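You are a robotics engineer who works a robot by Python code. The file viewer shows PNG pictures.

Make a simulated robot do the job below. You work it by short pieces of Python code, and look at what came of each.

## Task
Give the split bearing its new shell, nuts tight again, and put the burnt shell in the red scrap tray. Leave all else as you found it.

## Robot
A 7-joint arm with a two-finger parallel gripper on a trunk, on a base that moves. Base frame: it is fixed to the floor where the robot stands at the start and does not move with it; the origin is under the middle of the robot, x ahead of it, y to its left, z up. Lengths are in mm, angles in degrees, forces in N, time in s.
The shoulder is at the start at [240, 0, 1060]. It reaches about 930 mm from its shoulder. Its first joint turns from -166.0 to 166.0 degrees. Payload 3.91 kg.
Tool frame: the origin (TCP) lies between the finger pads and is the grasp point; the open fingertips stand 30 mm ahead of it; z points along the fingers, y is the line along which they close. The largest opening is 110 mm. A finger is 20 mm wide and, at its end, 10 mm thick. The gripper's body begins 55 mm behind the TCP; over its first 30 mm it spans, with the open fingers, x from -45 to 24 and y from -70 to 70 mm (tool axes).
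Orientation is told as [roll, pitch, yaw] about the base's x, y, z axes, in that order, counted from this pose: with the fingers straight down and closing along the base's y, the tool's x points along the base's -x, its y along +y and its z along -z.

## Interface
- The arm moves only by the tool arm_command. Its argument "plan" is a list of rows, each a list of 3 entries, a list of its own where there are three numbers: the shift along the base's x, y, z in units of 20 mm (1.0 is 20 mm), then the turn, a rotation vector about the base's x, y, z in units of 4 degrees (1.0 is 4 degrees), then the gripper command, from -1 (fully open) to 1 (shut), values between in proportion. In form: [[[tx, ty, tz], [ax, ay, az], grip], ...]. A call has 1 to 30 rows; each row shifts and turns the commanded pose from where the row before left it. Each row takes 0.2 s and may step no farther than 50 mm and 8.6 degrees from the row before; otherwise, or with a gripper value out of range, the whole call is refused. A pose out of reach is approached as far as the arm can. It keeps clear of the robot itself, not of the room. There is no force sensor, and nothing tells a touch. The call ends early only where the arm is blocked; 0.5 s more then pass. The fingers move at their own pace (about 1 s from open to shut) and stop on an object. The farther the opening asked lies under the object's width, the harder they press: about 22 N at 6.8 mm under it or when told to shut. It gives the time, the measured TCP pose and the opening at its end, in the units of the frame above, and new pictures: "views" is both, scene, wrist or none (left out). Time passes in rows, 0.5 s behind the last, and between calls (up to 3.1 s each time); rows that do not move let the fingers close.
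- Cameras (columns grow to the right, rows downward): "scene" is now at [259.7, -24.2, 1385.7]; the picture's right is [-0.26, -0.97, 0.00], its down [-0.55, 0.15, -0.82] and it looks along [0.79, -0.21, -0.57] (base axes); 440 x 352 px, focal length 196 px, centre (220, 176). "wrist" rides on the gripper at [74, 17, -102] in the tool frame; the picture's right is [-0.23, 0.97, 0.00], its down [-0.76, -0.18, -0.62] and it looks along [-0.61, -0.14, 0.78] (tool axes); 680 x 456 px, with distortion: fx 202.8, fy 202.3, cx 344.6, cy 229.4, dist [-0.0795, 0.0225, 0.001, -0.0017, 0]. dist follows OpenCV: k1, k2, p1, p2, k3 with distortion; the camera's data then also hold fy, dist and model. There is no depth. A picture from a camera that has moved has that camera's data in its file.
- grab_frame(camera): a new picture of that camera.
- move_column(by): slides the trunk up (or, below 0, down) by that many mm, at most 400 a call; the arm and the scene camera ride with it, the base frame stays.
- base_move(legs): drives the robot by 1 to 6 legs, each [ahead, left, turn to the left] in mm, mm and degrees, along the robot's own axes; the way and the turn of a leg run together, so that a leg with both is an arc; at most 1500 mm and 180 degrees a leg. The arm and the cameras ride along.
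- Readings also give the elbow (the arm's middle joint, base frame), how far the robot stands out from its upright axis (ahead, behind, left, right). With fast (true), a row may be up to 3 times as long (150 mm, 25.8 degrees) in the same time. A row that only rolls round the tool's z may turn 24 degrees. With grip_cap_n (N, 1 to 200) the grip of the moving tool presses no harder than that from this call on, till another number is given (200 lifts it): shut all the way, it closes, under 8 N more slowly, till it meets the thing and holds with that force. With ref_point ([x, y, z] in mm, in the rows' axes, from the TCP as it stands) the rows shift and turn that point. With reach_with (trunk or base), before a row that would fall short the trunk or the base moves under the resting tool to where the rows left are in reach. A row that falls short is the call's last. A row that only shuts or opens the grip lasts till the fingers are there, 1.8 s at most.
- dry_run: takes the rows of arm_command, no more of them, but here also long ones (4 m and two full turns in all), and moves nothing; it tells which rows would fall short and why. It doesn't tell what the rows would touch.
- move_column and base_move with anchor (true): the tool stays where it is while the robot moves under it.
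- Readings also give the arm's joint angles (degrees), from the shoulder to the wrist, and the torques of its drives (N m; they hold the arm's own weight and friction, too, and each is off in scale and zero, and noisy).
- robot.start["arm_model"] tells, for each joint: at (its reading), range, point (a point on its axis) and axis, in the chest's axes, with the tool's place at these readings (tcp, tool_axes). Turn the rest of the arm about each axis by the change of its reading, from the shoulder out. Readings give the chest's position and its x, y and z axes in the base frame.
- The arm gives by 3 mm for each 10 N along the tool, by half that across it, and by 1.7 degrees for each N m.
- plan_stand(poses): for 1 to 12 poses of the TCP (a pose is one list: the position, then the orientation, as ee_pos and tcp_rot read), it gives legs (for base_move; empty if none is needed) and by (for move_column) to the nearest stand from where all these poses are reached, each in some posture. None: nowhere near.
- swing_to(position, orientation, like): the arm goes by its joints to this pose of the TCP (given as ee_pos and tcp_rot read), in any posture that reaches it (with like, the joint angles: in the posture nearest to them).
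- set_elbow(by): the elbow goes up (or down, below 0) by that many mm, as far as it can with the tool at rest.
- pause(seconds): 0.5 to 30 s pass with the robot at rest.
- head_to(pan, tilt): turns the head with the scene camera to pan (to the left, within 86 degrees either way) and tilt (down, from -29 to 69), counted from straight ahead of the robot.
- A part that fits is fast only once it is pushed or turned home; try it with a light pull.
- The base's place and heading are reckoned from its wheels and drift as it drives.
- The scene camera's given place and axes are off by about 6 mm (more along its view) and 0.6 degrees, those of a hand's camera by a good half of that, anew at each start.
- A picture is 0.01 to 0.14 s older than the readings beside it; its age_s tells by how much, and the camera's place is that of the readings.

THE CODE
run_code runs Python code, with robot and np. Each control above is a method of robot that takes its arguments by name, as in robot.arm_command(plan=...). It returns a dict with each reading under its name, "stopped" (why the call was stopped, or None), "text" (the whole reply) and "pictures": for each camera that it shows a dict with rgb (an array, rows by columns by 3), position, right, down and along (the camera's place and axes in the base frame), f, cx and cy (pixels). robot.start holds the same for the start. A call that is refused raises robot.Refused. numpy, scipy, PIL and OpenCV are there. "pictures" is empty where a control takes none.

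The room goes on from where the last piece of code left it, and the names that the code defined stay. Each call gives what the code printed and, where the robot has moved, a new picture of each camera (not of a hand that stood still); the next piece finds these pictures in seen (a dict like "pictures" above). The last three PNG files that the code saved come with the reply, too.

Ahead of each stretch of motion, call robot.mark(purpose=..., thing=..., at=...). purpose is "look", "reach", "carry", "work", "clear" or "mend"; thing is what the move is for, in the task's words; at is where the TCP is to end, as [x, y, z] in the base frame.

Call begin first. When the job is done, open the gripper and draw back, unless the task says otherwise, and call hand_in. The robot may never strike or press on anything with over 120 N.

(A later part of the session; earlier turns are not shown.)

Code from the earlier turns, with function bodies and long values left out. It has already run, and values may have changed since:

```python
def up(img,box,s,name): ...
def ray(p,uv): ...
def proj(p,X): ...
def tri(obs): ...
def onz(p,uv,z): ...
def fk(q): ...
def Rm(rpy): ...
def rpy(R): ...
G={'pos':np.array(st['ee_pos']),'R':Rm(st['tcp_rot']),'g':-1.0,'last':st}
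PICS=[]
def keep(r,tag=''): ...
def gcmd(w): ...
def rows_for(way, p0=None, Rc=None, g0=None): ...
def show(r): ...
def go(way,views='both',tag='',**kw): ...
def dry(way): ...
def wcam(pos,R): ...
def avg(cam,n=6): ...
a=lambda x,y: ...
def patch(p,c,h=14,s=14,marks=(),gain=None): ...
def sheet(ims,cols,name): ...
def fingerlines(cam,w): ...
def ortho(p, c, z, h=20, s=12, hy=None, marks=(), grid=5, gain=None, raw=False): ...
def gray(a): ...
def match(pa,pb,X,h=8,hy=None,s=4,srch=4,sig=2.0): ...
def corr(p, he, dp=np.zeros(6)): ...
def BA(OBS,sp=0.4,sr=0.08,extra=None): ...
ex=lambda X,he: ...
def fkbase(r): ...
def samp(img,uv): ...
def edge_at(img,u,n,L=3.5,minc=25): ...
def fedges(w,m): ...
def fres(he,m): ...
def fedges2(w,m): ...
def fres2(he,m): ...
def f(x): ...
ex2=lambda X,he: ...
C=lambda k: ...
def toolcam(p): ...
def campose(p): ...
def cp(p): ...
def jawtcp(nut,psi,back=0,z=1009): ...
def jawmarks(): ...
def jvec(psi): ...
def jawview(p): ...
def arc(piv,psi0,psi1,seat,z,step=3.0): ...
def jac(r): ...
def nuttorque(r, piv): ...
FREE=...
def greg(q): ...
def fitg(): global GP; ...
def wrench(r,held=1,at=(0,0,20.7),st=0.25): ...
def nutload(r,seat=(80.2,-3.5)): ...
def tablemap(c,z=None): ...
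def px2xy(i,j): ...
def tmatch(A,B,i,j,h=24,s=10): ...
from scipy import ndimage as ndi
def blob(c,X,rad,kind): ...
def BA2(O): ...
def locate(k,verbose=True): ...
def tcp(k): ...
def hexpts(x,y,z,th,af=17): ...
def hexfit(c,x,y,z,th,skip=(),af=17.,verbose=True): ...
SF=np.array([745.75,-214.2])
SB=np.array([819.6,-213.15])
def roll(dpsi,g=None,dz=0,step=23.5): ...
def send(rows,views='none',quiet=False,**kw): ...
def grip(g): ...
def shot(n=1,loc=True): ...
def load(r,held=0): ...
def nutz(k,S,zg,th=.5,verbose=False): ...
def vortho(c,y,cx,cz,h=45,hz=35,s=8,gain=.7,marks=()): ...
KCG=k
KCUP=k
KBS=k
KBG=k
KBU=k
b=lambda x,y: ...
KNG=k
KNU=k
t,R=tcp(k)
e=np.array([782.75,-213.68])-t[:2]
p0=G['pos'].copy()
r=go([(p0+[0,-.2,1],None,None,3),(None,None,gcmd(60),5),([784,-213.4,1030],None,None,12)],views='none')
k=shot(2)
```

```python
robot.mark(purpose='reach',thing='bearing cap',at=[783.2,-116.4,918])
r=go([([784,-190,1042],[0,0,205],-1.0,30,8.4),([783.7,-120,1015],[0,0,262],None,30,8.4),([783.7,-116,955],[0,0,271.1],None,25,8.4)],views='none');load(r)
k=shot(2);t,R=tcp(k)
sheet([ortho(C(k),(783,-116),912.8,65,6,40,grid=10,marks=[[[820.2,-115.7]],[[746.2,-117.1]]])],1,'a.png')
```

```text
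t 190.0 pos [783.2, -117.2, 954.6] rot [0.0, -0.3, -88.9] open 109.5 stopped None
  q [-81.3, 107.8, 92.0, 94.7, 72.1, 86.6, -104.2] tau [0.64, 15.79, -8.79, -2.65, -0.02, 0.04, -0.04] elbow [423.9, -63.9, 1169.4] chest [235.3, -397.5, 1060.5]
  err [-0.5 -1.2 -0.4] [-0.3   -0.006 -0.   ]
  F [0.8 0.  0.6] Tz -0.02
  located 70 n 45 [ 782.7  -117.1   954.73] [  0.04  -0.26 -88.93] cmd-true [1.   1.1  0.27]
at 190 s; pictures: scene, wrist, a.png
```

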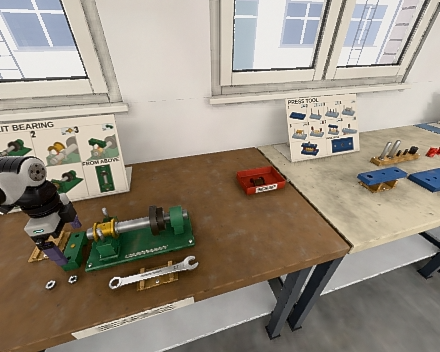

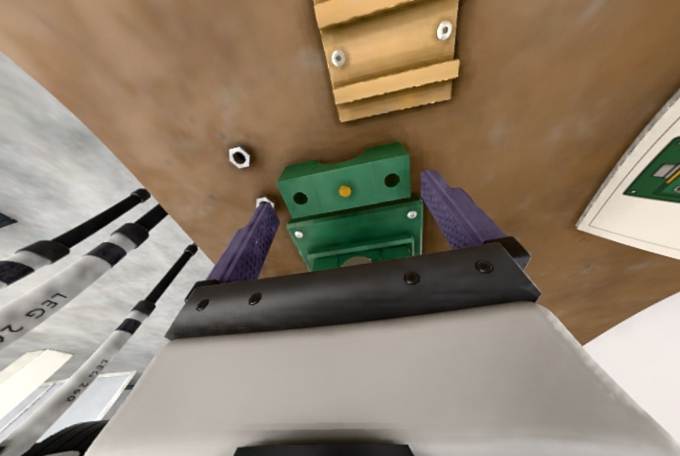

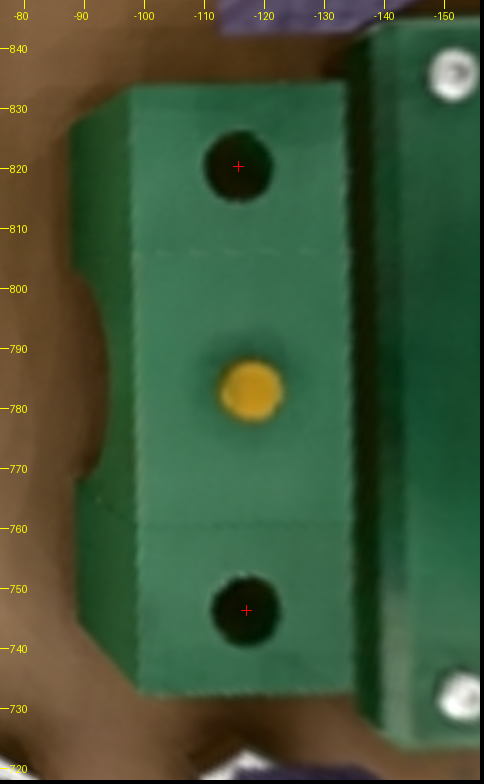

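```python
FREE.append((r['joint angles'],r['joint torques']))
r=go([([784.0,-115.6,918.3],None,None,9),(None,None,1.0,5)],views='none');load(r)
k=shot(1);KC2=k
robot.mark(purpose='carry',thing='bearing cap',at=[782.7,-213.7,988])
r=go([([784,-115.6,935],None,None,9),([784,-120,1030],None,None,30),([783.8,-150,1056],None,None,25),([783.6,-205,1056],[0,0,270.8],None,25),([783.6,-213,1050],None,None,10),([783.6,-213,1041],None,None,5)],views='none');load(r)
k=shot(2);KC3=k
def holes(k,zt):
    c=toolcam(PICS[k]);out=[]
    for y in(-37,37):
        s=10;h=9;o=ortho(c,(0,y),-zt,h,s,raw=True).astype(float)[...,1];bg=np.median(np.r_[o[0],o[-1],o[:,0],o[:,-1]]);lo=np.percentile(o,12);m=o<(bg+lo)/2
        l,n=ndi.label(m);m=ndi.binary_fill_holes(l==l[90,90]);ii,jj=np.nonzero(m);out.append([h-(ii.mean()+.5)/s,-(y+h-(jj.mean()+.5)/s),zt,2*np.sqrt(m.sum()/np.pi)/s])
    return np.array(out)
zt0=tcp(KCG)[0][2]-983;zt1=tcp(KC2)[0][2]-912.8;print(zt0,zt1)
print(holes(KCUP,zt0));H=holes(k,zt1);print(H)
t,R=tcp(k);print('hole bottoms',[(t+R@(h[:3]+[0,0,32.7])).round(2) for h in H],SB,SF)
sheet([patch(PICS[KCUP],(345,190),100,4),patch(PICS[k],(345,190),100,4)],2,'a.png')
```

```text
t 192.5 pos [783.6, -114.7, 918.4] rot [0.0, -0.3, -89.0] open 101.9 stopped None
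  q [-81.0, 105.4, 94.9, 95.7, 74.8, 83.7, -104.7] tau [0.14, 15.88, -8.89, -1.97, 0.2, -0.34, -0.16] elbow [428.7, -62.8, 1155.6] chest [235.2, -397.6, 1060.5]
  err [-0.4  0.9  0.1] [-0.3   -0.005 -0.1  ]
  F [ 0.2 -0.3 -0.4] Tz 0.09
  located 71 n 37 [ 783.28 -115.84  918.51] [ -0.    -0.26 -89.04] cmd-true [ 0.72  0.24 -0.21]
t 195.9 pos [784.8, -212.8, 1042.0] rot [-0.1, -0.3, -89.0] open 101.9 stopped None
  q [-77.1, 113.6, 82.0, 99.2, 65.1, 93.5, -116.1] tau [0.04, 15.35, -10.31, -3.8, 0.1, -0.08, -0.04] elbow [446.6, -89.8, 1208.7] chest [235.3, -397.3, 1060.9]
  err [1.2 0.2 1. ] [-0.302  0.095  0.2  ]
  F [-0.7 -0.1  5.2] Tz -0.03
  located 72 n 43 [ 783.49 -213.46 1040.88] [ -0.04  -0.24 -89.01] cmd-true [0.11 0.46 0.12]
4.909057946831922 5.707746085037911
[[  0.945  36.96    4.909  11.407]
 [  0.221 -37.244   4.909  11.686]]
[[ -0.484  37.011   5.708  11.449]
 [ -0.501 -37.378   5.708  11.696]]
hole bottoms [array([ 820.48, -213.46, 1002.45]), array([ 746.1 , -214.77, 1002.5 ])] [ 819.6  -213.15] [ 745.75 -214.2 ]
at 196 s; pictures: scene, wrist, a.png
```

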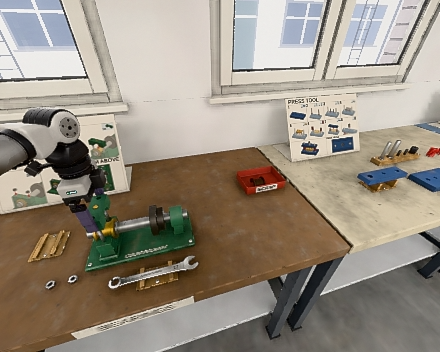

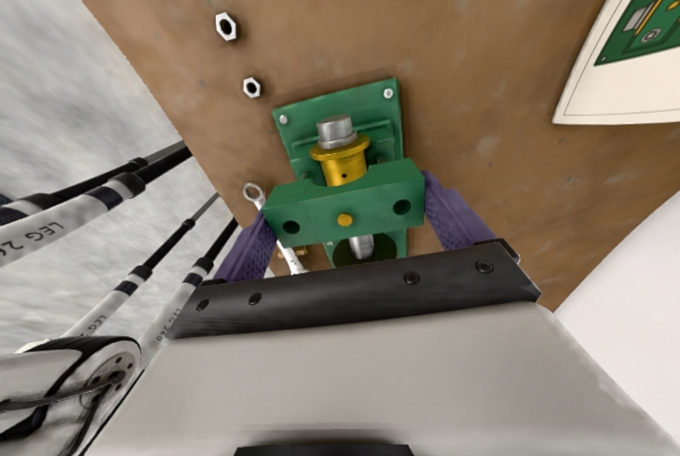

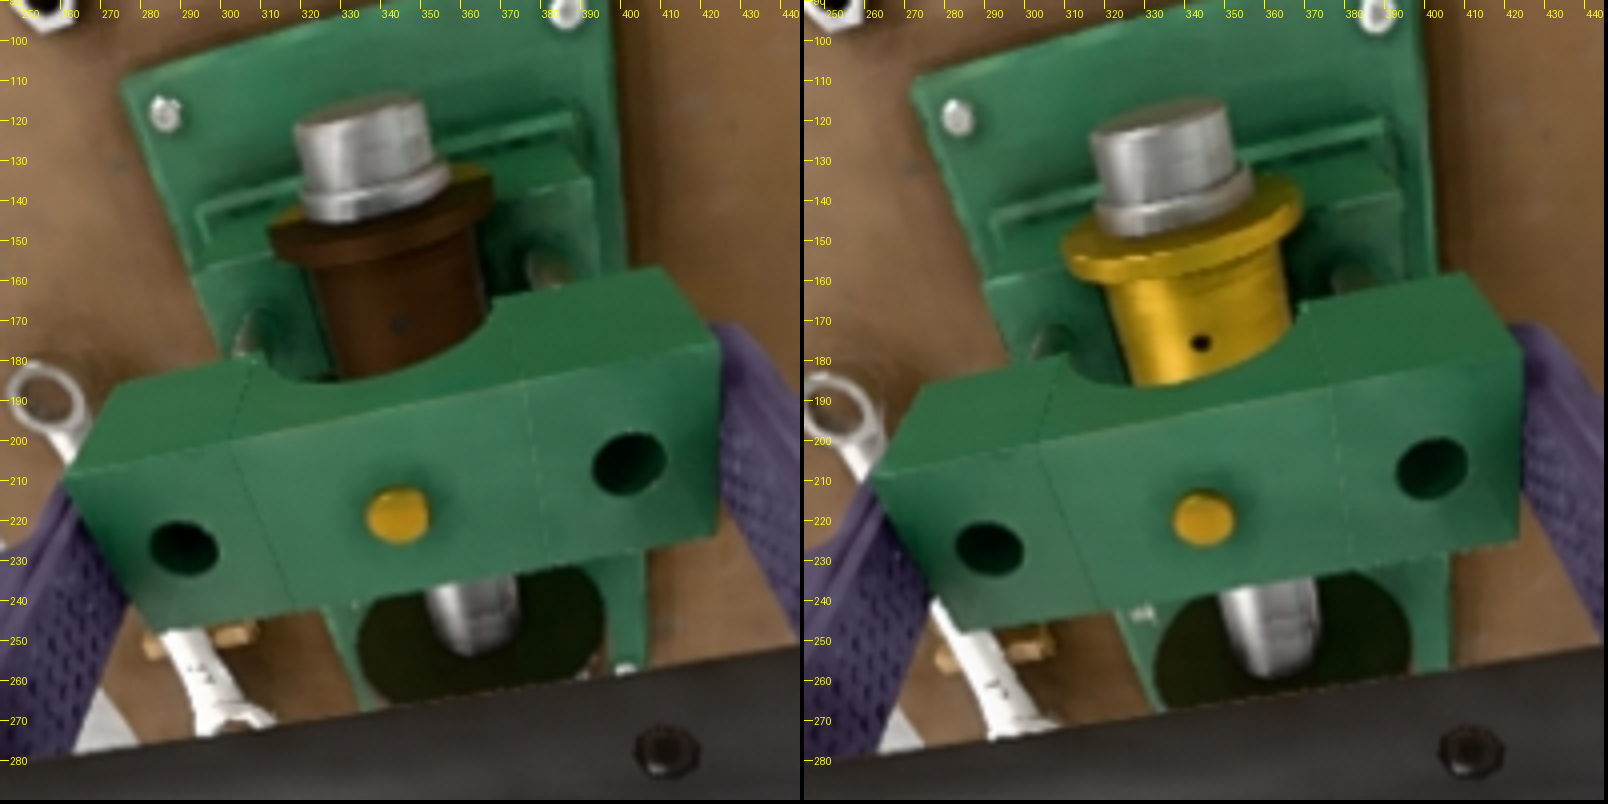

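```python
p0=G['pos']+[-.6,.45,0]
r=go([(p0+[0,0,-2],None,None,2),(p0+[0,0,-12],None,None,2.5)],views='none');w=load(r);k=shot(1)
if w[2]>2:
    r=go([(p0+[0,0,-30],None,None,4)],views='none');w=load(r);k=shot(1)
sheet([patch(PICS[k],(345,190),100,5)],1,'a.png')
```

```text
t 198.0 pos [783.8, -213.1, 1028.7] rot [-0.1, -0.3, -89.0] open 101.9 stopped None
  q [-77.2, 112.1, 82.2, 100.3, 66.5, 93.1, -116.8] tau [0.1, 16.11, -10.45, -3.44, -0.04, 0.03, -0.05] elbow [446.6, -82.7, 1199.0] chest [235.4, -397.3, 1060.5]
  err [ 0.8  -0.55 -0.3 ] [-0.302  0.095  0.2  ]
  F [-1.3 -0.5  6. ] Tz -0.01
  located 73 n 41 [ 782.72 -213.32 1028.63] [ -0.06  -0.27 -89.03] cmd-true [0.28 0.77 0.37]
t 199.4 pos [783.2, -213.3, 1012.0] rot [-0.1, -0.3, -89.0] open 101.9 stopped None
  q [-77.2, 111.1, 83.6, 101.4, 67.8, 91.6, -117.4] tau [0.41, 15.91, -10.52, -3.65, 0.03, 0.04, -0.06] elbow [445.1, -83.9, 1192.7] chest [235.4, -397.3, 1060.5]
  err [ 0.2  -0.75  1.  ] [-0.302  0.095  0.2  ]
  F [-0.  -0.3  6.1] Tz -0.00
  located 74 n 42 [ 783.13 -213.55 1011.6 ] [ -0.05  -0.36 -88.98] cmd-true [-0.13  1.   -0.6 ]
at 199 s; pictures: scene, wrist, a.png
```

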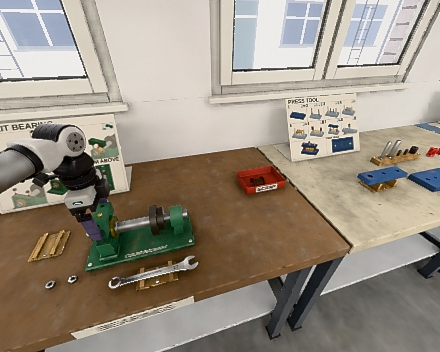

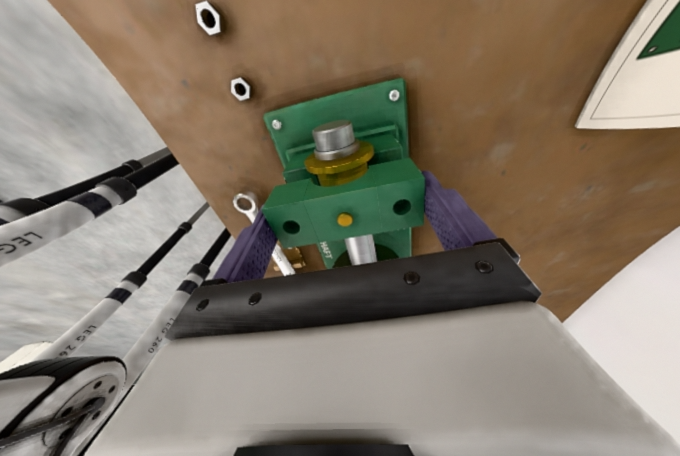

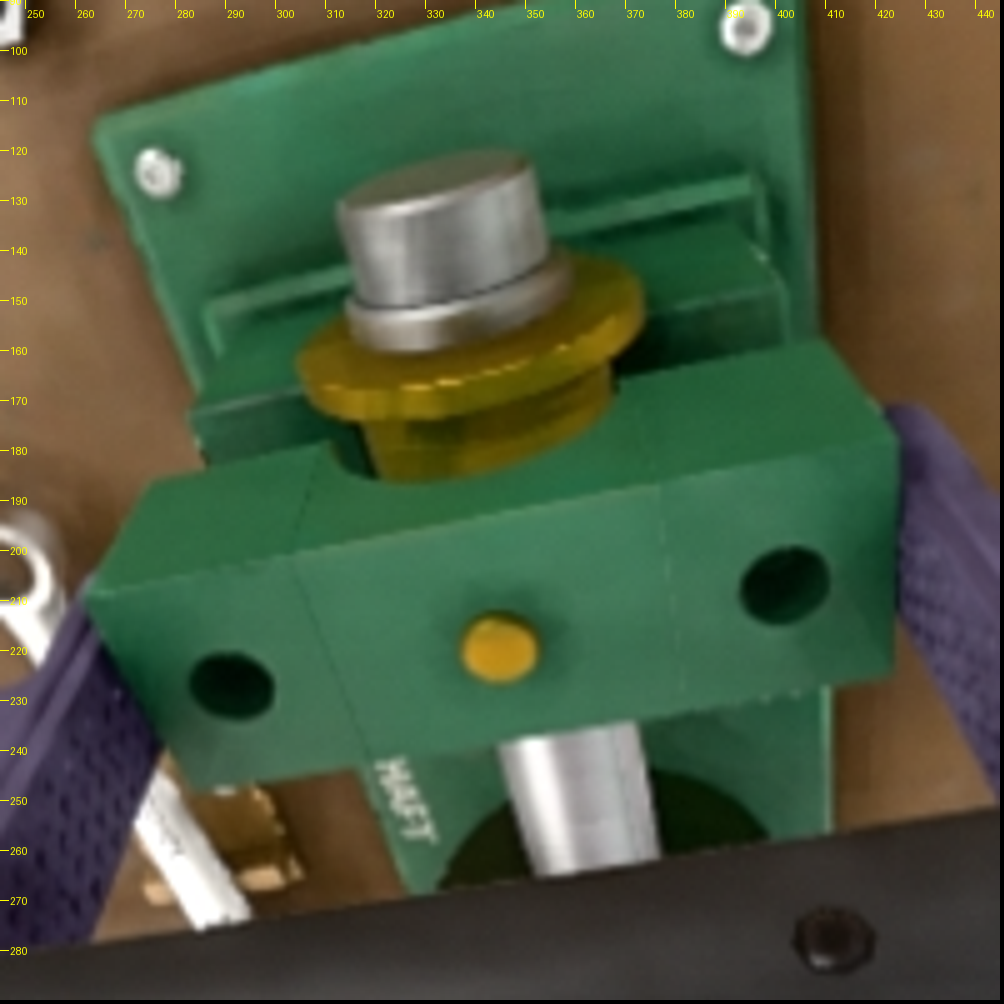

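```python
p0=G['pos']+[-.1,.3,0]
r=go([(p0+[0,0,-18],None,None,3)],views='none');w=load(r);k=shot(1)
if w[2]>1:
    robot.mark(purpose='work',thing='bearing cap, press home',at=[782.7,-213.4,988.7])
    r=go([(p0+[0,0,-26.5],None,None,2)],views='none');w=load(r);k=shot(2)
sheet([patch(PICS[KCG],(345,190),100,4),patch(PICS[k],(345,190),100,4)],2,'a.png')
```

```text
t 201.1 pos [783.1, -211.5, 994.3] rot [0.0, -0.3, -89.0] open 101.9 stopped None
  q [-77.3, 110.0, 85.1, 102.6, 69.2, 90.1, -117.7] tau [0.58, 15.63, -10.39, -3.24, 0.09, -0.05, -0.12] elbow [446.7, -80.7, 1185.0] chest [235.4, -397.2, 1060.5]
  err [0.2  0.75 1.3 ] [-0.3   -0.005  0.2  ]
  F [ 0.2 -0.7  5. ] Tz 0.05
  located 75 n 42 [ 782.55 -212.53  993.83] [  0.02  -0.28 -89.03] cmd-true [ 0.35  0.28 -0.83]
t 202.2 pos [783.0, -212.2, 989.0] rot [-0.1, -0.3, -89.0] open 101.9 stopped None
  q [-77.3, 109.6, 85.6, 102.8, 69.6, 89.7, -117.8] tau [0.49, 13.16, -7.72, -2.26, 0.2, -0.2, -0.11] elbow [445.5, -76.9, 1182.6] chest [235.0, -397.3, 1060.7]
  err [0.1  0.05 4.5 ] [-0.302  0.095  0.2  ]
  F [ 0.5 -0.4 -3.1] Tz 0.04
  located 76 n 42 [ 782.57 -212.75  988.7 ] [ -0.04  -0.28 -89.01] cmd-true [ 0.33  0.5  -4.2 ]
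at 202 s; pictures: scene, wrist, a.png
```

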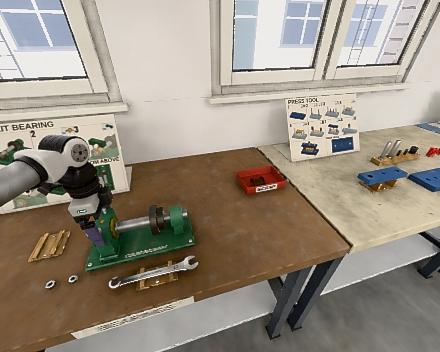

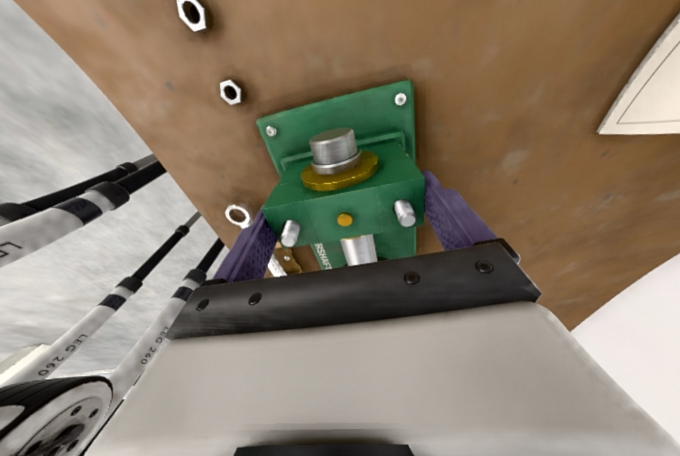

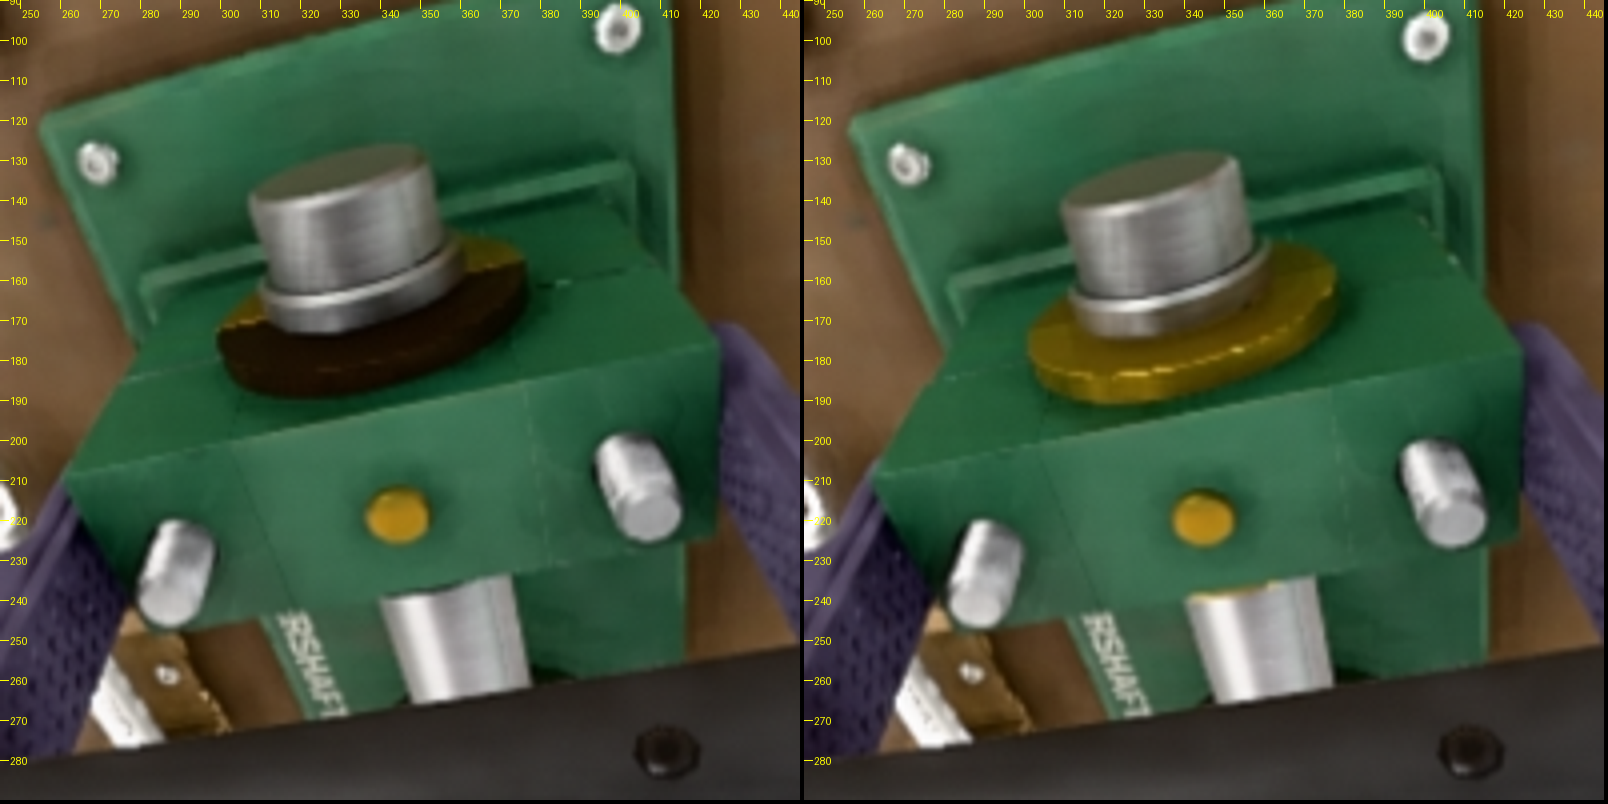

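```python
robot.mark(purpose='clear',thing='bearing cap',at=[783,-213,1035])
p0=G['pos'].copy()
r=go([(p0+[0,0,4],None,None,4),(None,None,-1.0,5),([783,-212.5,1035],None,None,14)],views='none')
k=shot(2);KCAP2=k
robot.mark(purpose='reach',thing='near nut',at=[699.9,-130.4,911.5])
r=go([([745,-160,1036],[0,0,285],gcmd(28),30,8.4),([703,-132,990],[0,0,300.6],None,35,8.4),([700.4,-130,932],None,None,25)],views='none');load(r)
k=shot(2);t,R=tcp(k);v=hexfit(C(k),699.9,-130.4,888.1,.5,af=17.3)
sheet([ortho(C(KCAP2),(783,-214),983,60,6,45,grid=10),ortho(C(50),(783,-214),983,60,6,45,grid=10),patch(PICS[k],(345,190),30,10)],3,'a.png')
```

```text
t 204.9 pos [783.5, -213.2, 1034.7] rot [-0.1, -0.3, -89.6] open 110.1 stopped None
  q [-77.2, 112.8, 82.0, 99.8, 65.9, 93.3, -116.0] tau [0.39, 13.75, -8.23, -3.0, 0.11, -0.07, -0.09] elbow [443.2, -86.4, 1204.1] chest [235.0, -397.4, 1060.6]
  err [ 0.5 -0.7 -0.3] [-0.301  0.097 -0.4  ]
  located 77 n 45 [ 782.04 -213.57 1034.72] [  0.06  -0.27 -89.57] cmd-true [0.96 1.07 0.28]
t 207.1 pos [699.6, -131.8, 931.5] rot [-0.1, -0.1, -59.8] open 27.4 stopped None
  q [-94.1, 104.4, 88.0, 112.4, 75.9, 86.4, -139.0] tau [0.02, 14.09, -8.73, -1.82, 0.02, 0.06, -0.05] elbow [348.1, -49.0, 1150.7] chest [235.9, -398.0, 1059.3]
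  err [-0.8 -1.8 -0.5] [-0.137  0.036 -0.4  ]
  F [-0.9 -0.2  1.1] Tz -0.01
  located 78 n 25 [ 700.29 -133.01  930.85] [  0.03   0.05 -59.67] cmd-true [0.11 3.01 1.15]
  hex [ 700.03 -130.33   -0.14   17.23] n 30 rms 0.43
at 207 s; pictures: scene, wrist, a.png
```

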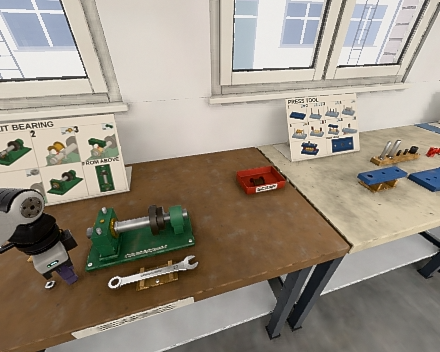

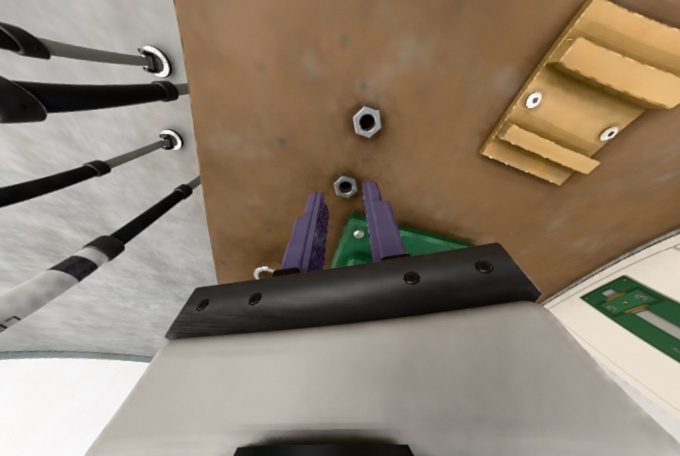

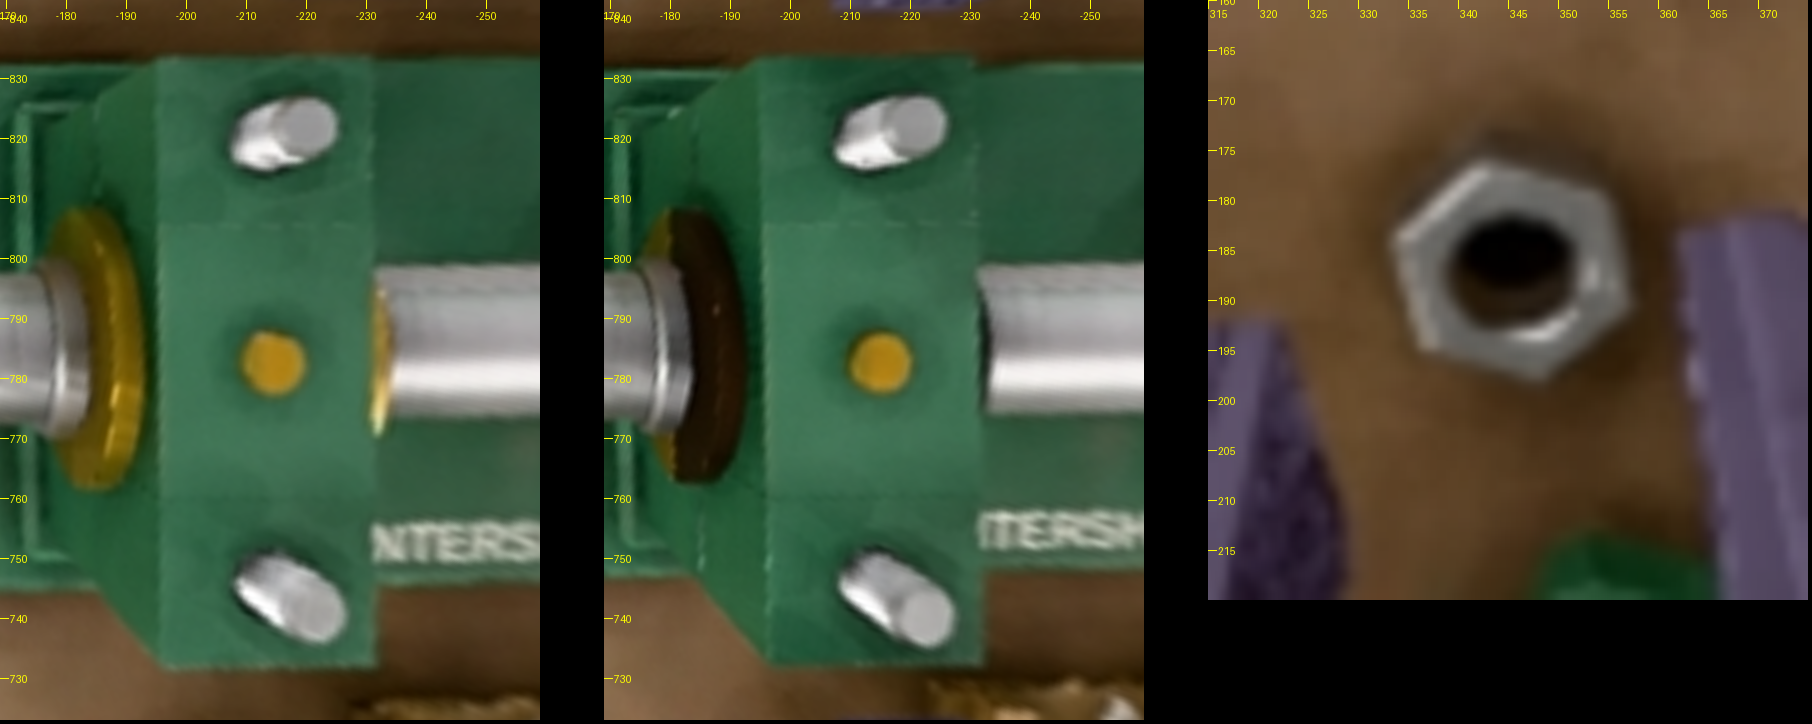

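```python
def settle(target,tol=.45,gain=1.0,k=None):
    t,R=tcp(k if k is not None else shot());e=np.array(target)-t
    return t,e
r=go([([700.2,-128.2,915.5],None,None,6)],views='none');k=shot(1);t,R=tcp(k)
e=np.array([700.0,-130.4,911.4])-t;print(e)
r=go([(G['pos']+e,None,None,3),(None,None,gcmd(8),5)],views='none');load(r)
k=shot(2);KN1=k;t,R=tcp(k);ztop=t[2]-888.1
def nutinhand(k,ztop):
    c=toolcam(PICS[k]);s=12;h=8;o=ortho(c,(0,0),-ztop,h,s,raw=True)
    v=hexfit(c,0,0,-ztop,0,skip=(1,4),af=17.35)
    return np.array([v[0],-v[1],ztop])
NH=nutinhand(k,ztop);print(NH)
sheet([ortho(toolcam(PICS[k]),(0,0),-ztop,16,16,marks=[hexpts(NH[0],-NH[1],0,0)[:,:2]]),patch(PICS[k],(345,200),24,11)],2,'a.png')
```

```text
t 208.1 pos [698.3, -129.8, 915.7] rot [-0.1, -0.1, -59.8] open 27.4 stopped None
  q [-94.3, 103.3, 89.7, 112.8, 77.5, 85.2, -138.9] tau [0.32, 14.19, -8.77, -1.67, 0.08, 0.01, -0.07] elbow [346.7, -46.9, 1143.4] chest [236.0, -398.0, 1059.3]
  err [-1.9 -1.6  0.2] [-0.137  0.036 -0.4  ]
  located 79 n 19 [ 698.72 -130.09  914.91] [  0.01   0.03 -59.71] cmd-true [1.48 1.89 0.59]
[ 1.282 -0.305 -3.508]
t 209.3 pos [700.6, -128.6, 913.0] rot [-0.1, -0.1, -59.8] open 16.4 stopped None
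  q [-94.0, 103.2, 90.0, 112.7, 77.9, 85.0, -139.0] tau [0.28, 13.77, -8.66, -1.82, 0.04, 0.03, -0.06] elbow [350.3, -47.1, 1140.0] chest [236.0, -398.0, 1059.3]
  err [-0.882 -0.095  1.008] [-0.137  0.036 -0.4  ]
  F [0.1 0.1 0.5] Tz -0.00
  located 80 n 17 [ 700.45 -130.46  912.11] [ -0.04   0.02 -59.64] cmd-true [ 1.03  1.95 -0.12]
  hex [ 0.38  0.1   0.37 17.14] n 18 rms 0.5
[ 0.375 -0.098 24.014]
at 209 s; pictures: scene, wrist, a.png
```

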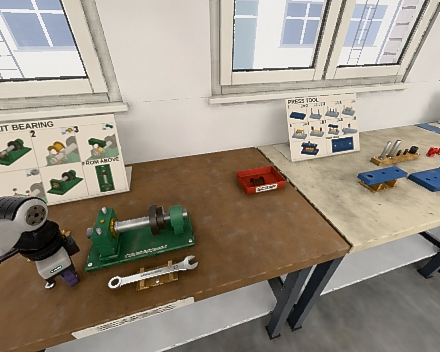

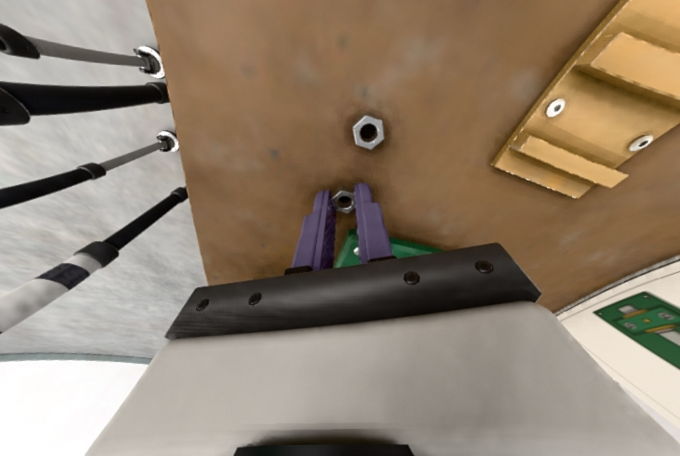

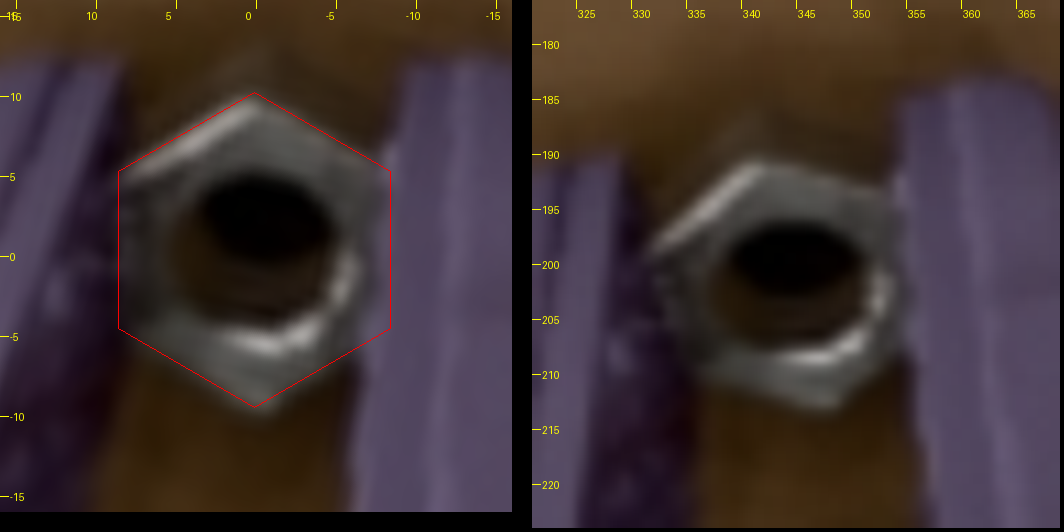

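```python
NH=np.array([.25,0,24.0])
robot.mark(purpose='carry',thing='near nut',at=[745.8,-214.2,1021])
r=go([([701,-130,950],None,None,25),([708,-142,1020],None,None,40),([738,-198,1046],None,None,35),([746.4,-213.6,1043],None,None,12),([746.4,-213.6,1033],None,None,5)],views='none');load(r)
k=shot(2);t,R=tcp(k);nb=t+R@(NH+[0,0,8]);print('nut bottom',nb,'err',SF-nb[:2])
sheet([patch(PICS[k],(345,195),28,12)],1,'a.png')
```

```text
t 211.7 pos [747.2, -213.7, 1033.1] rot [-0.1, -0.1, -59.8] open 16.4 stopped None
  q [-83.0, 113.5, 80.0, 107.1, 64.7, 92.1, -147.5] tau [0.0, 12.73, -8.17, -3.1, 0.1, -0.06, -0.03] elbow [413.6, -80.1, 1210.9] chest [234.7, -398.3, 1061.3]
  err [ 0.8 -0.1  0.1] [-0.137  0.036 -0.4  ]
  F [-0.7  0.  -0.4] Tz -0.04
  located 81 n 57 [ 746.18 -215.05 1032.75] [  0.01   0.05 -59.75] cmd-true [0.22 1.45 0.25]
nut bottom [ 746.041 -214.807 1000.755] err [-0.291  0.607]
at 212 s; pictures: scene, wrist, a.png
```

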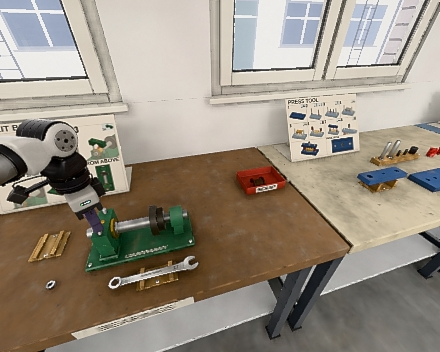

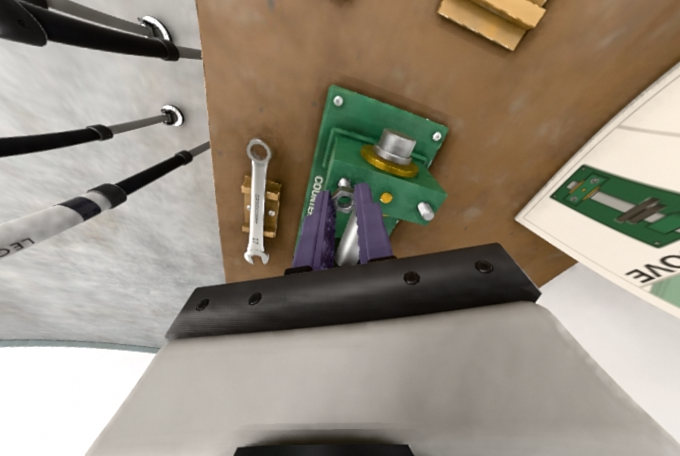

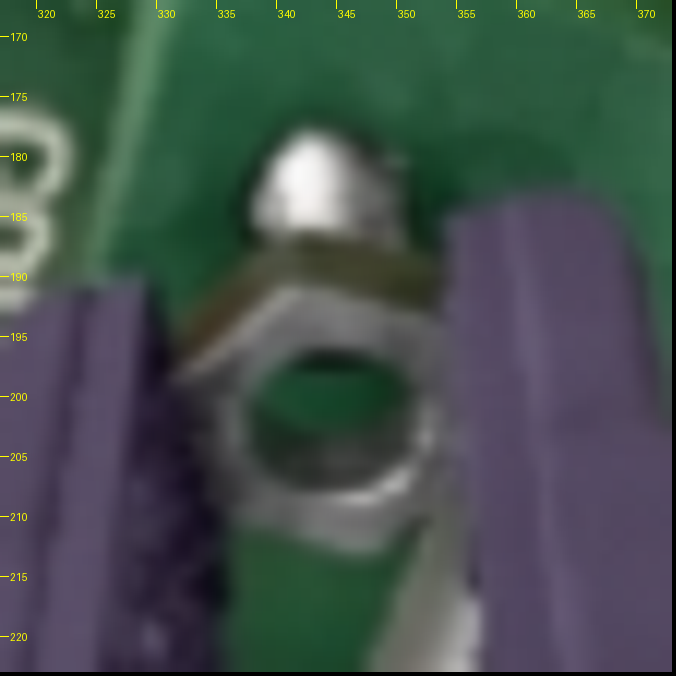

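```python
p0=G['pos']+[-.3,.6,0]
r=go([(p0+[0,0,-1.5],None,None,2),(p0+[0,0,-7],None,None,1.5)],views='none');w=load(r);k=shot(2)
if w[2]>-3:
    r=go([(p0+[0,0,-12.8],None,None,1.5)],views='none');w=load(r);k=shot(2)
print(nutz(k,SF,tcp(k)[0][2]-24))
sheet([patch(PICS[k],(345,195),28,12)],1,'a.png')
```

```text
t 213.0 pos [745.5, -213.8, 1026.5] rot [-0.1, -0.1, -59.8] open 16.3 stopped None
  q [-83.1, 113.0, 80.6, 107.7, 65.3, 91.4, -147.7] tau [0.59, 12.75, -8.18, -3.58, 0.08, -0.04, -0.03] elbow [410.8, -73.9, 1206.5] chest [234.6, -398.2, 1061.3]
  err [-0.6 -0.8  0.5] [-0.137  0.036 -0.4  ]
  F [1.1 0.1 0.2] Tz -0.04
  located 82 n 54 [ 745.73 -214.57 1025.32] [  0.     0.09 -59.71] cmd-true [0.37 1.57 0.68]
t 214.0 pos [746.1, -213.7, 1021.1] rot [-0.1, -0.1, -59.8] open 16.4 stopped None
  q [-83.1, 112.8, 81.0, 108.0, 65.7, 91.0, -147.7] tau [0.61, 12.25, -7.42, -2.76, 0.12, -0.07, -0.08] elbow [413.7, -78.5, 1206.7] chest [234.6, -398.2, 1061.3]
  err [ 0.  -0.7  0.9] [-0.137  0.036 -0.4  ]
  F [ 0.5 -0.5 -2.6] Tz 0.01
  located 83 n 49 [ 746.04 -214.48 1021.28] [  0.01   0.16 -59.71] cmd-true [ 0.06  1.48 -1.08]
(np.float64(997.3831052392045), array([ 745.953, -214.203,   -0.096,   17.395]))
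at 214 s; pictures: scene, wrist, a.png
```

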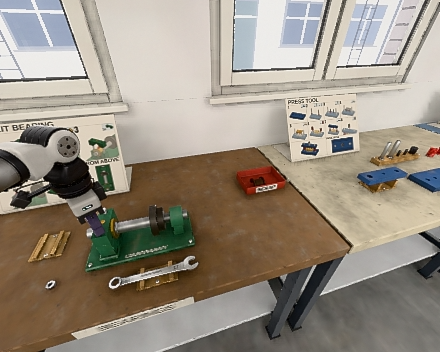

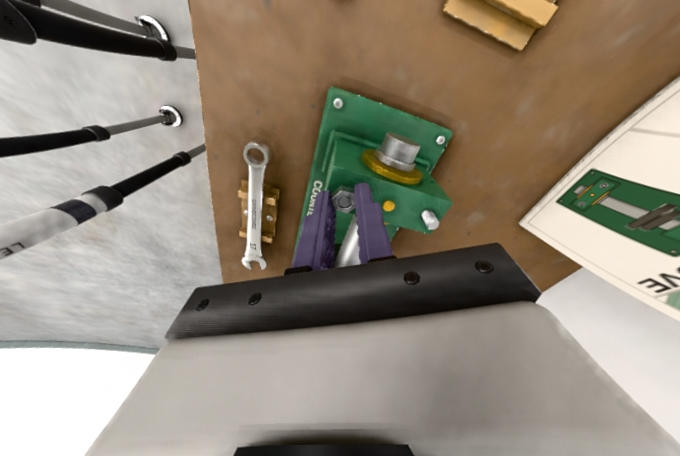

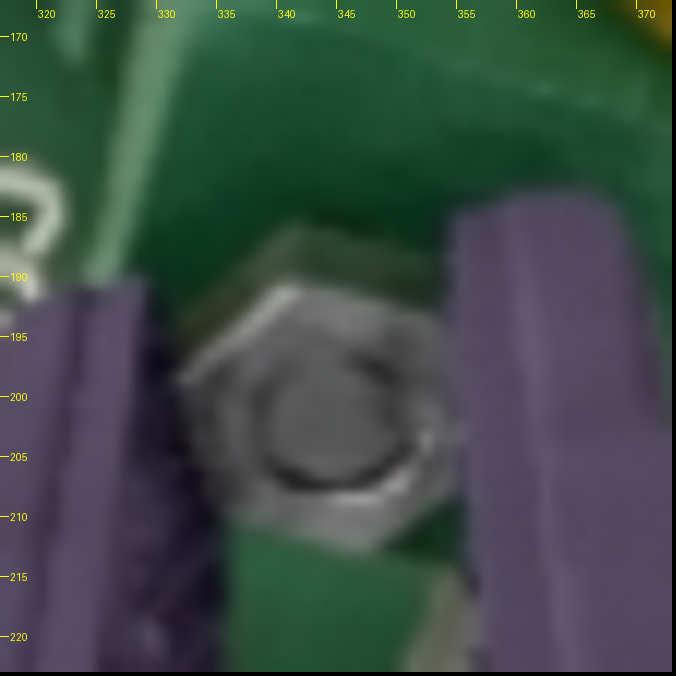

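```python
robot.mark(purpose='work',thing='near nut, screw on',at=[745.8,-214.2,1015])
zn=997.3;onF=0;ims=[]
for i in range(3):
    r=send((grip(gcmd(8)) if i else [])+roll(-300,gcmd(8),dz=-1.25),quiet=True);print('open',r['opening'],r['tcp_rot']);load(r);onF+=300
    r=send(grip(gcmd(25))+roll(300,gcmd(25),dz=.8 if i==0 else 0),quiet=True)
    k=shot(2);z,v=nutz(k,SF,zn-1.25);print(onF,'nut top',round(z,2),'expected',round(zn-1.25,2),v);ims.append(patch(PICS[k],(345,200),24,10))
    if z>zn-.4:break
    zn-=1.25
sheet(ims,4,'a.png')
```

```text
open 16.4 [-0.2, -0.4, 0.2]
  F [-3.7  0.1 -3.4] Tz -0.01
  located 84 n 48 [ 745.68 -213.61 1020.14] [  0.26  -0.03 -59.3 ] cmd-true [ 0.42  0.61 -0.39]
300 nut top 995.59 expected 996.05 [ 745.651 -213.938    0.393   17.471]
open 16.5 [0.0, 0.1, 0.3]
  F [ 4.  -0.3  0.8] Tz -0.03
  located 85 n 49 [ 745.37 -214.28 1018.63] [  0.31  -0.1  -59.36] cmd-true [ 0.73  1.28 -0.13]
600 nut top 994.37 expected 994.8 [ 745.683 -213.948    0.102   17.365]
open 16.6 [-0.2, -0.1, 0.4]
  F [1.4 1.6 0.1] Tz -0.06
  located 86 n 48 [ 745.1  -214.14 1017.71] [  0.26  -0.22 -59.34] cmd-true [ 1.    1.14 -0.46]
900 nut top 992.97 expected 993.55 [ 745.806 -213.807    0.641   17.535]
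at 236 s; pictures: scene, wrist, a.png
```

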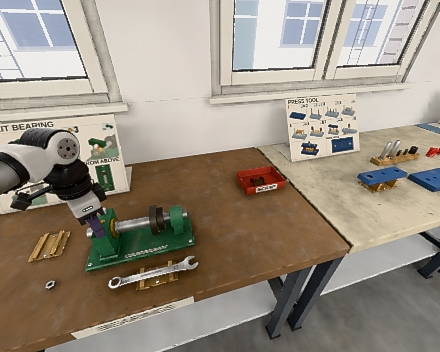

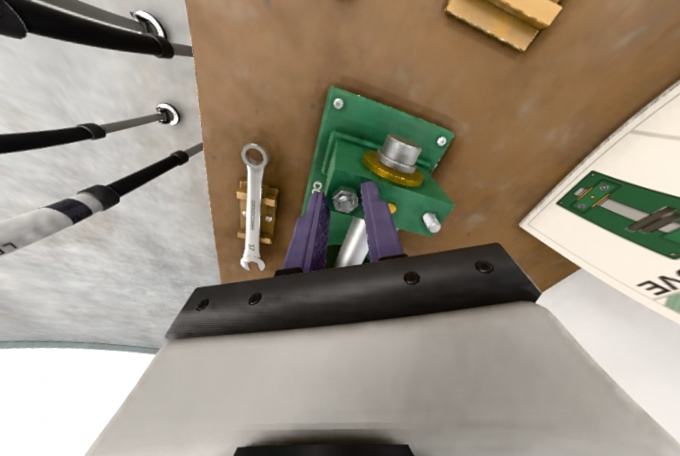

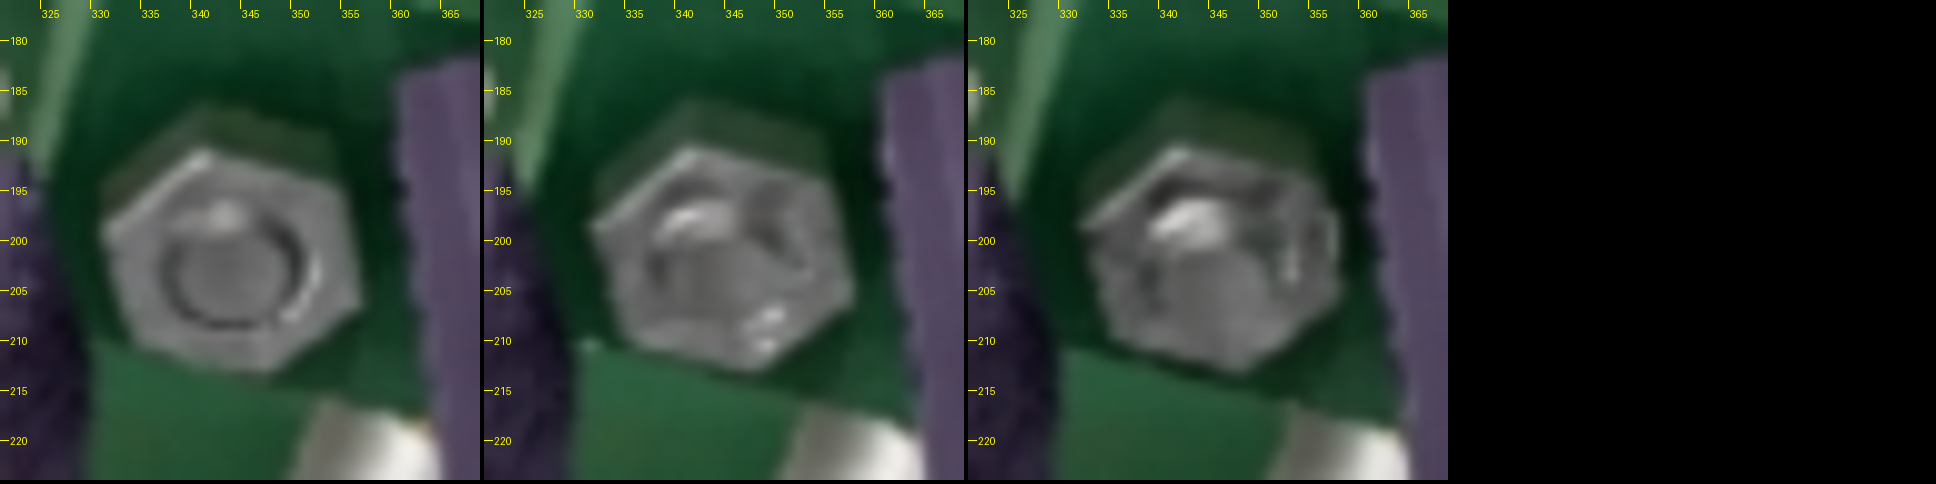

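```python
def feel(r):
    w,R=wrench(r,0,(0,0,26));print('  on yaw',r['tcp_rot'][2],'cmd',round(rpy(G['R'])[2],1),'open',r['opening'],'tau7',r['joint torques'][6],'Tz %.2f'%w[5],'F',w[:3].round(1));return w[5]
r=send(grip(gcmd(8))+roll(-300,gcmd(8),dz=-1.25),quiet=True);feel(r);onF+=300
r=send(grip(gcmd(25))+roll(300,gcmd(25)),quiet=True)
k=shot(2);print(nutz(k,SF,992.2))
r=send(grip(gcmd(8))+roll(-140,gcmd(8),dz=-.6),quiet=True);tz=feel(r);onF+=140
while abs(tz)<.13 and r['opening']<17.2 and onF<1420:
    r=send(roll(-40,gcmd(8),dz=-.15,step=14),quiet=True);onF+=40;print(onF);tz=feel(r)
k=shot(2);print(nutz(k,SF,991.2));sheet([patch(PICS[k],(345,200),24,12)],1,'a.png')
```

```text
on yaw 0.4 cmd 0.6 open 16.3 tau7 -0.09 Tz 0.03 F [-0.1  0.1  0.9]
  located 87 n 47 [ 745.43 -213.5  1015.79] [  0.22  -0.2  -59.27] cmd-true [0.67 0.5  0.21]
(np.float64(991.5279572802843), array([ 745.846, -213.731,    2.935,   17.497]))
  on yaw 160.3 cmd 160.6 open 16.3 tau7 -0.04 Tz -0.03 F [-1.7  1.6  0.5]
1380
  on yaw 120.3 cmd 120.6 open 16.3 tau7 -0.03 Tz -0.04 F [-2.6  4.   1.1]
1420
  on yaw 80.3 cmd 80.6 open 16.4 tau7 -0.15 Tz 0.08 F [-2.   1.8  3.2]
  located 88 n 72 [ 745.7  -215.12 1015.13] [-0.14 -0.01 80.41] cmd-true [ 0.4   2.12 -0.03]
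(np.float64(990.266352207108), array([ 745.08 , -214.546,   19.473,   17.101]))
at 247 s; pictures: scene, wrist, a.png
```

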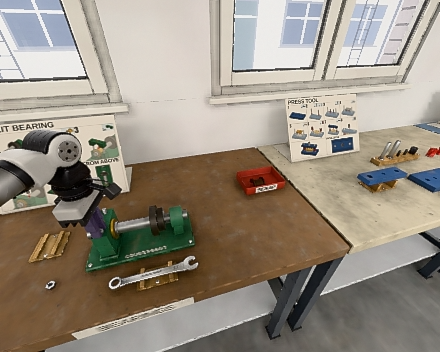

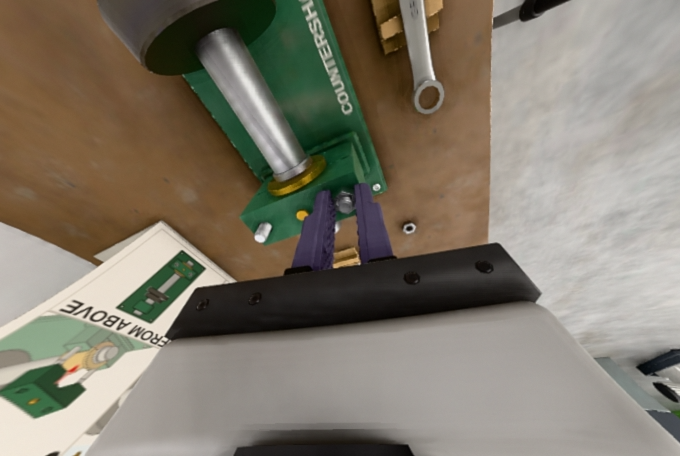

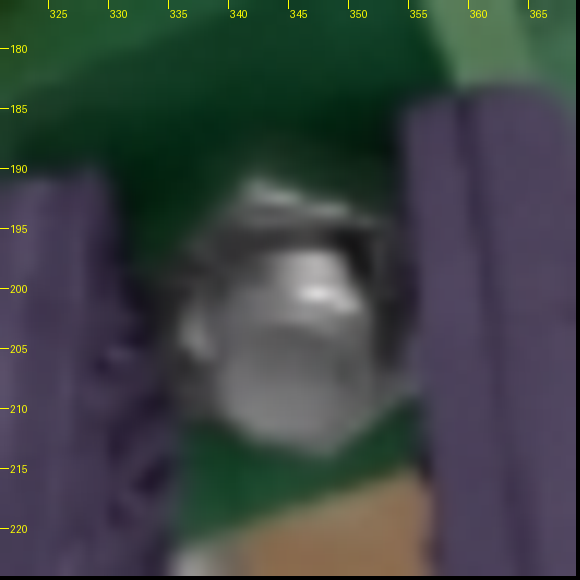

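```python
for i in range(6):
    r=send(roll(-10,gcmd(8),dz=-.04,step=5),quiet=True);onF+=10;print(onF);tz=feel(r)
    if tz<-.16 or r['opening']>17.1:break
k=shot(2);print(nutz(k,SF,991.2,th=rpy(G['R'])[2]%60));sheet([patch(PICS[k],(345,200),24,12)],1,'a.png')
```

```text
1430
  on yaw 70.3 cmd 70.6 open 16.4 tau7 -0.02 Tz -0.05 F [-1.5  2.9  2.9]
1440
  on yaw 60.5 cmd 60.6 open 16.4 tau7 0.06 Tz -0.13 F [1.6 4.1 3.1]
1450
  on yaw 50.7 cmd 50.6 open 16.9 tau7 0.15 Tz -0.22 F [-0.8  2.4  2.7]
  located 89 n 88 [ 745.8  -214.47 1015.14] [ 0.08  0.01 50.83] cmd-true [ 0.3   1.47 -0.16]
(np.float64(990.2968770313357), array([ 745.324, -214.545,   56.403,   17.135]))
at 249 s; pictures: scene, wrist, a.png
```

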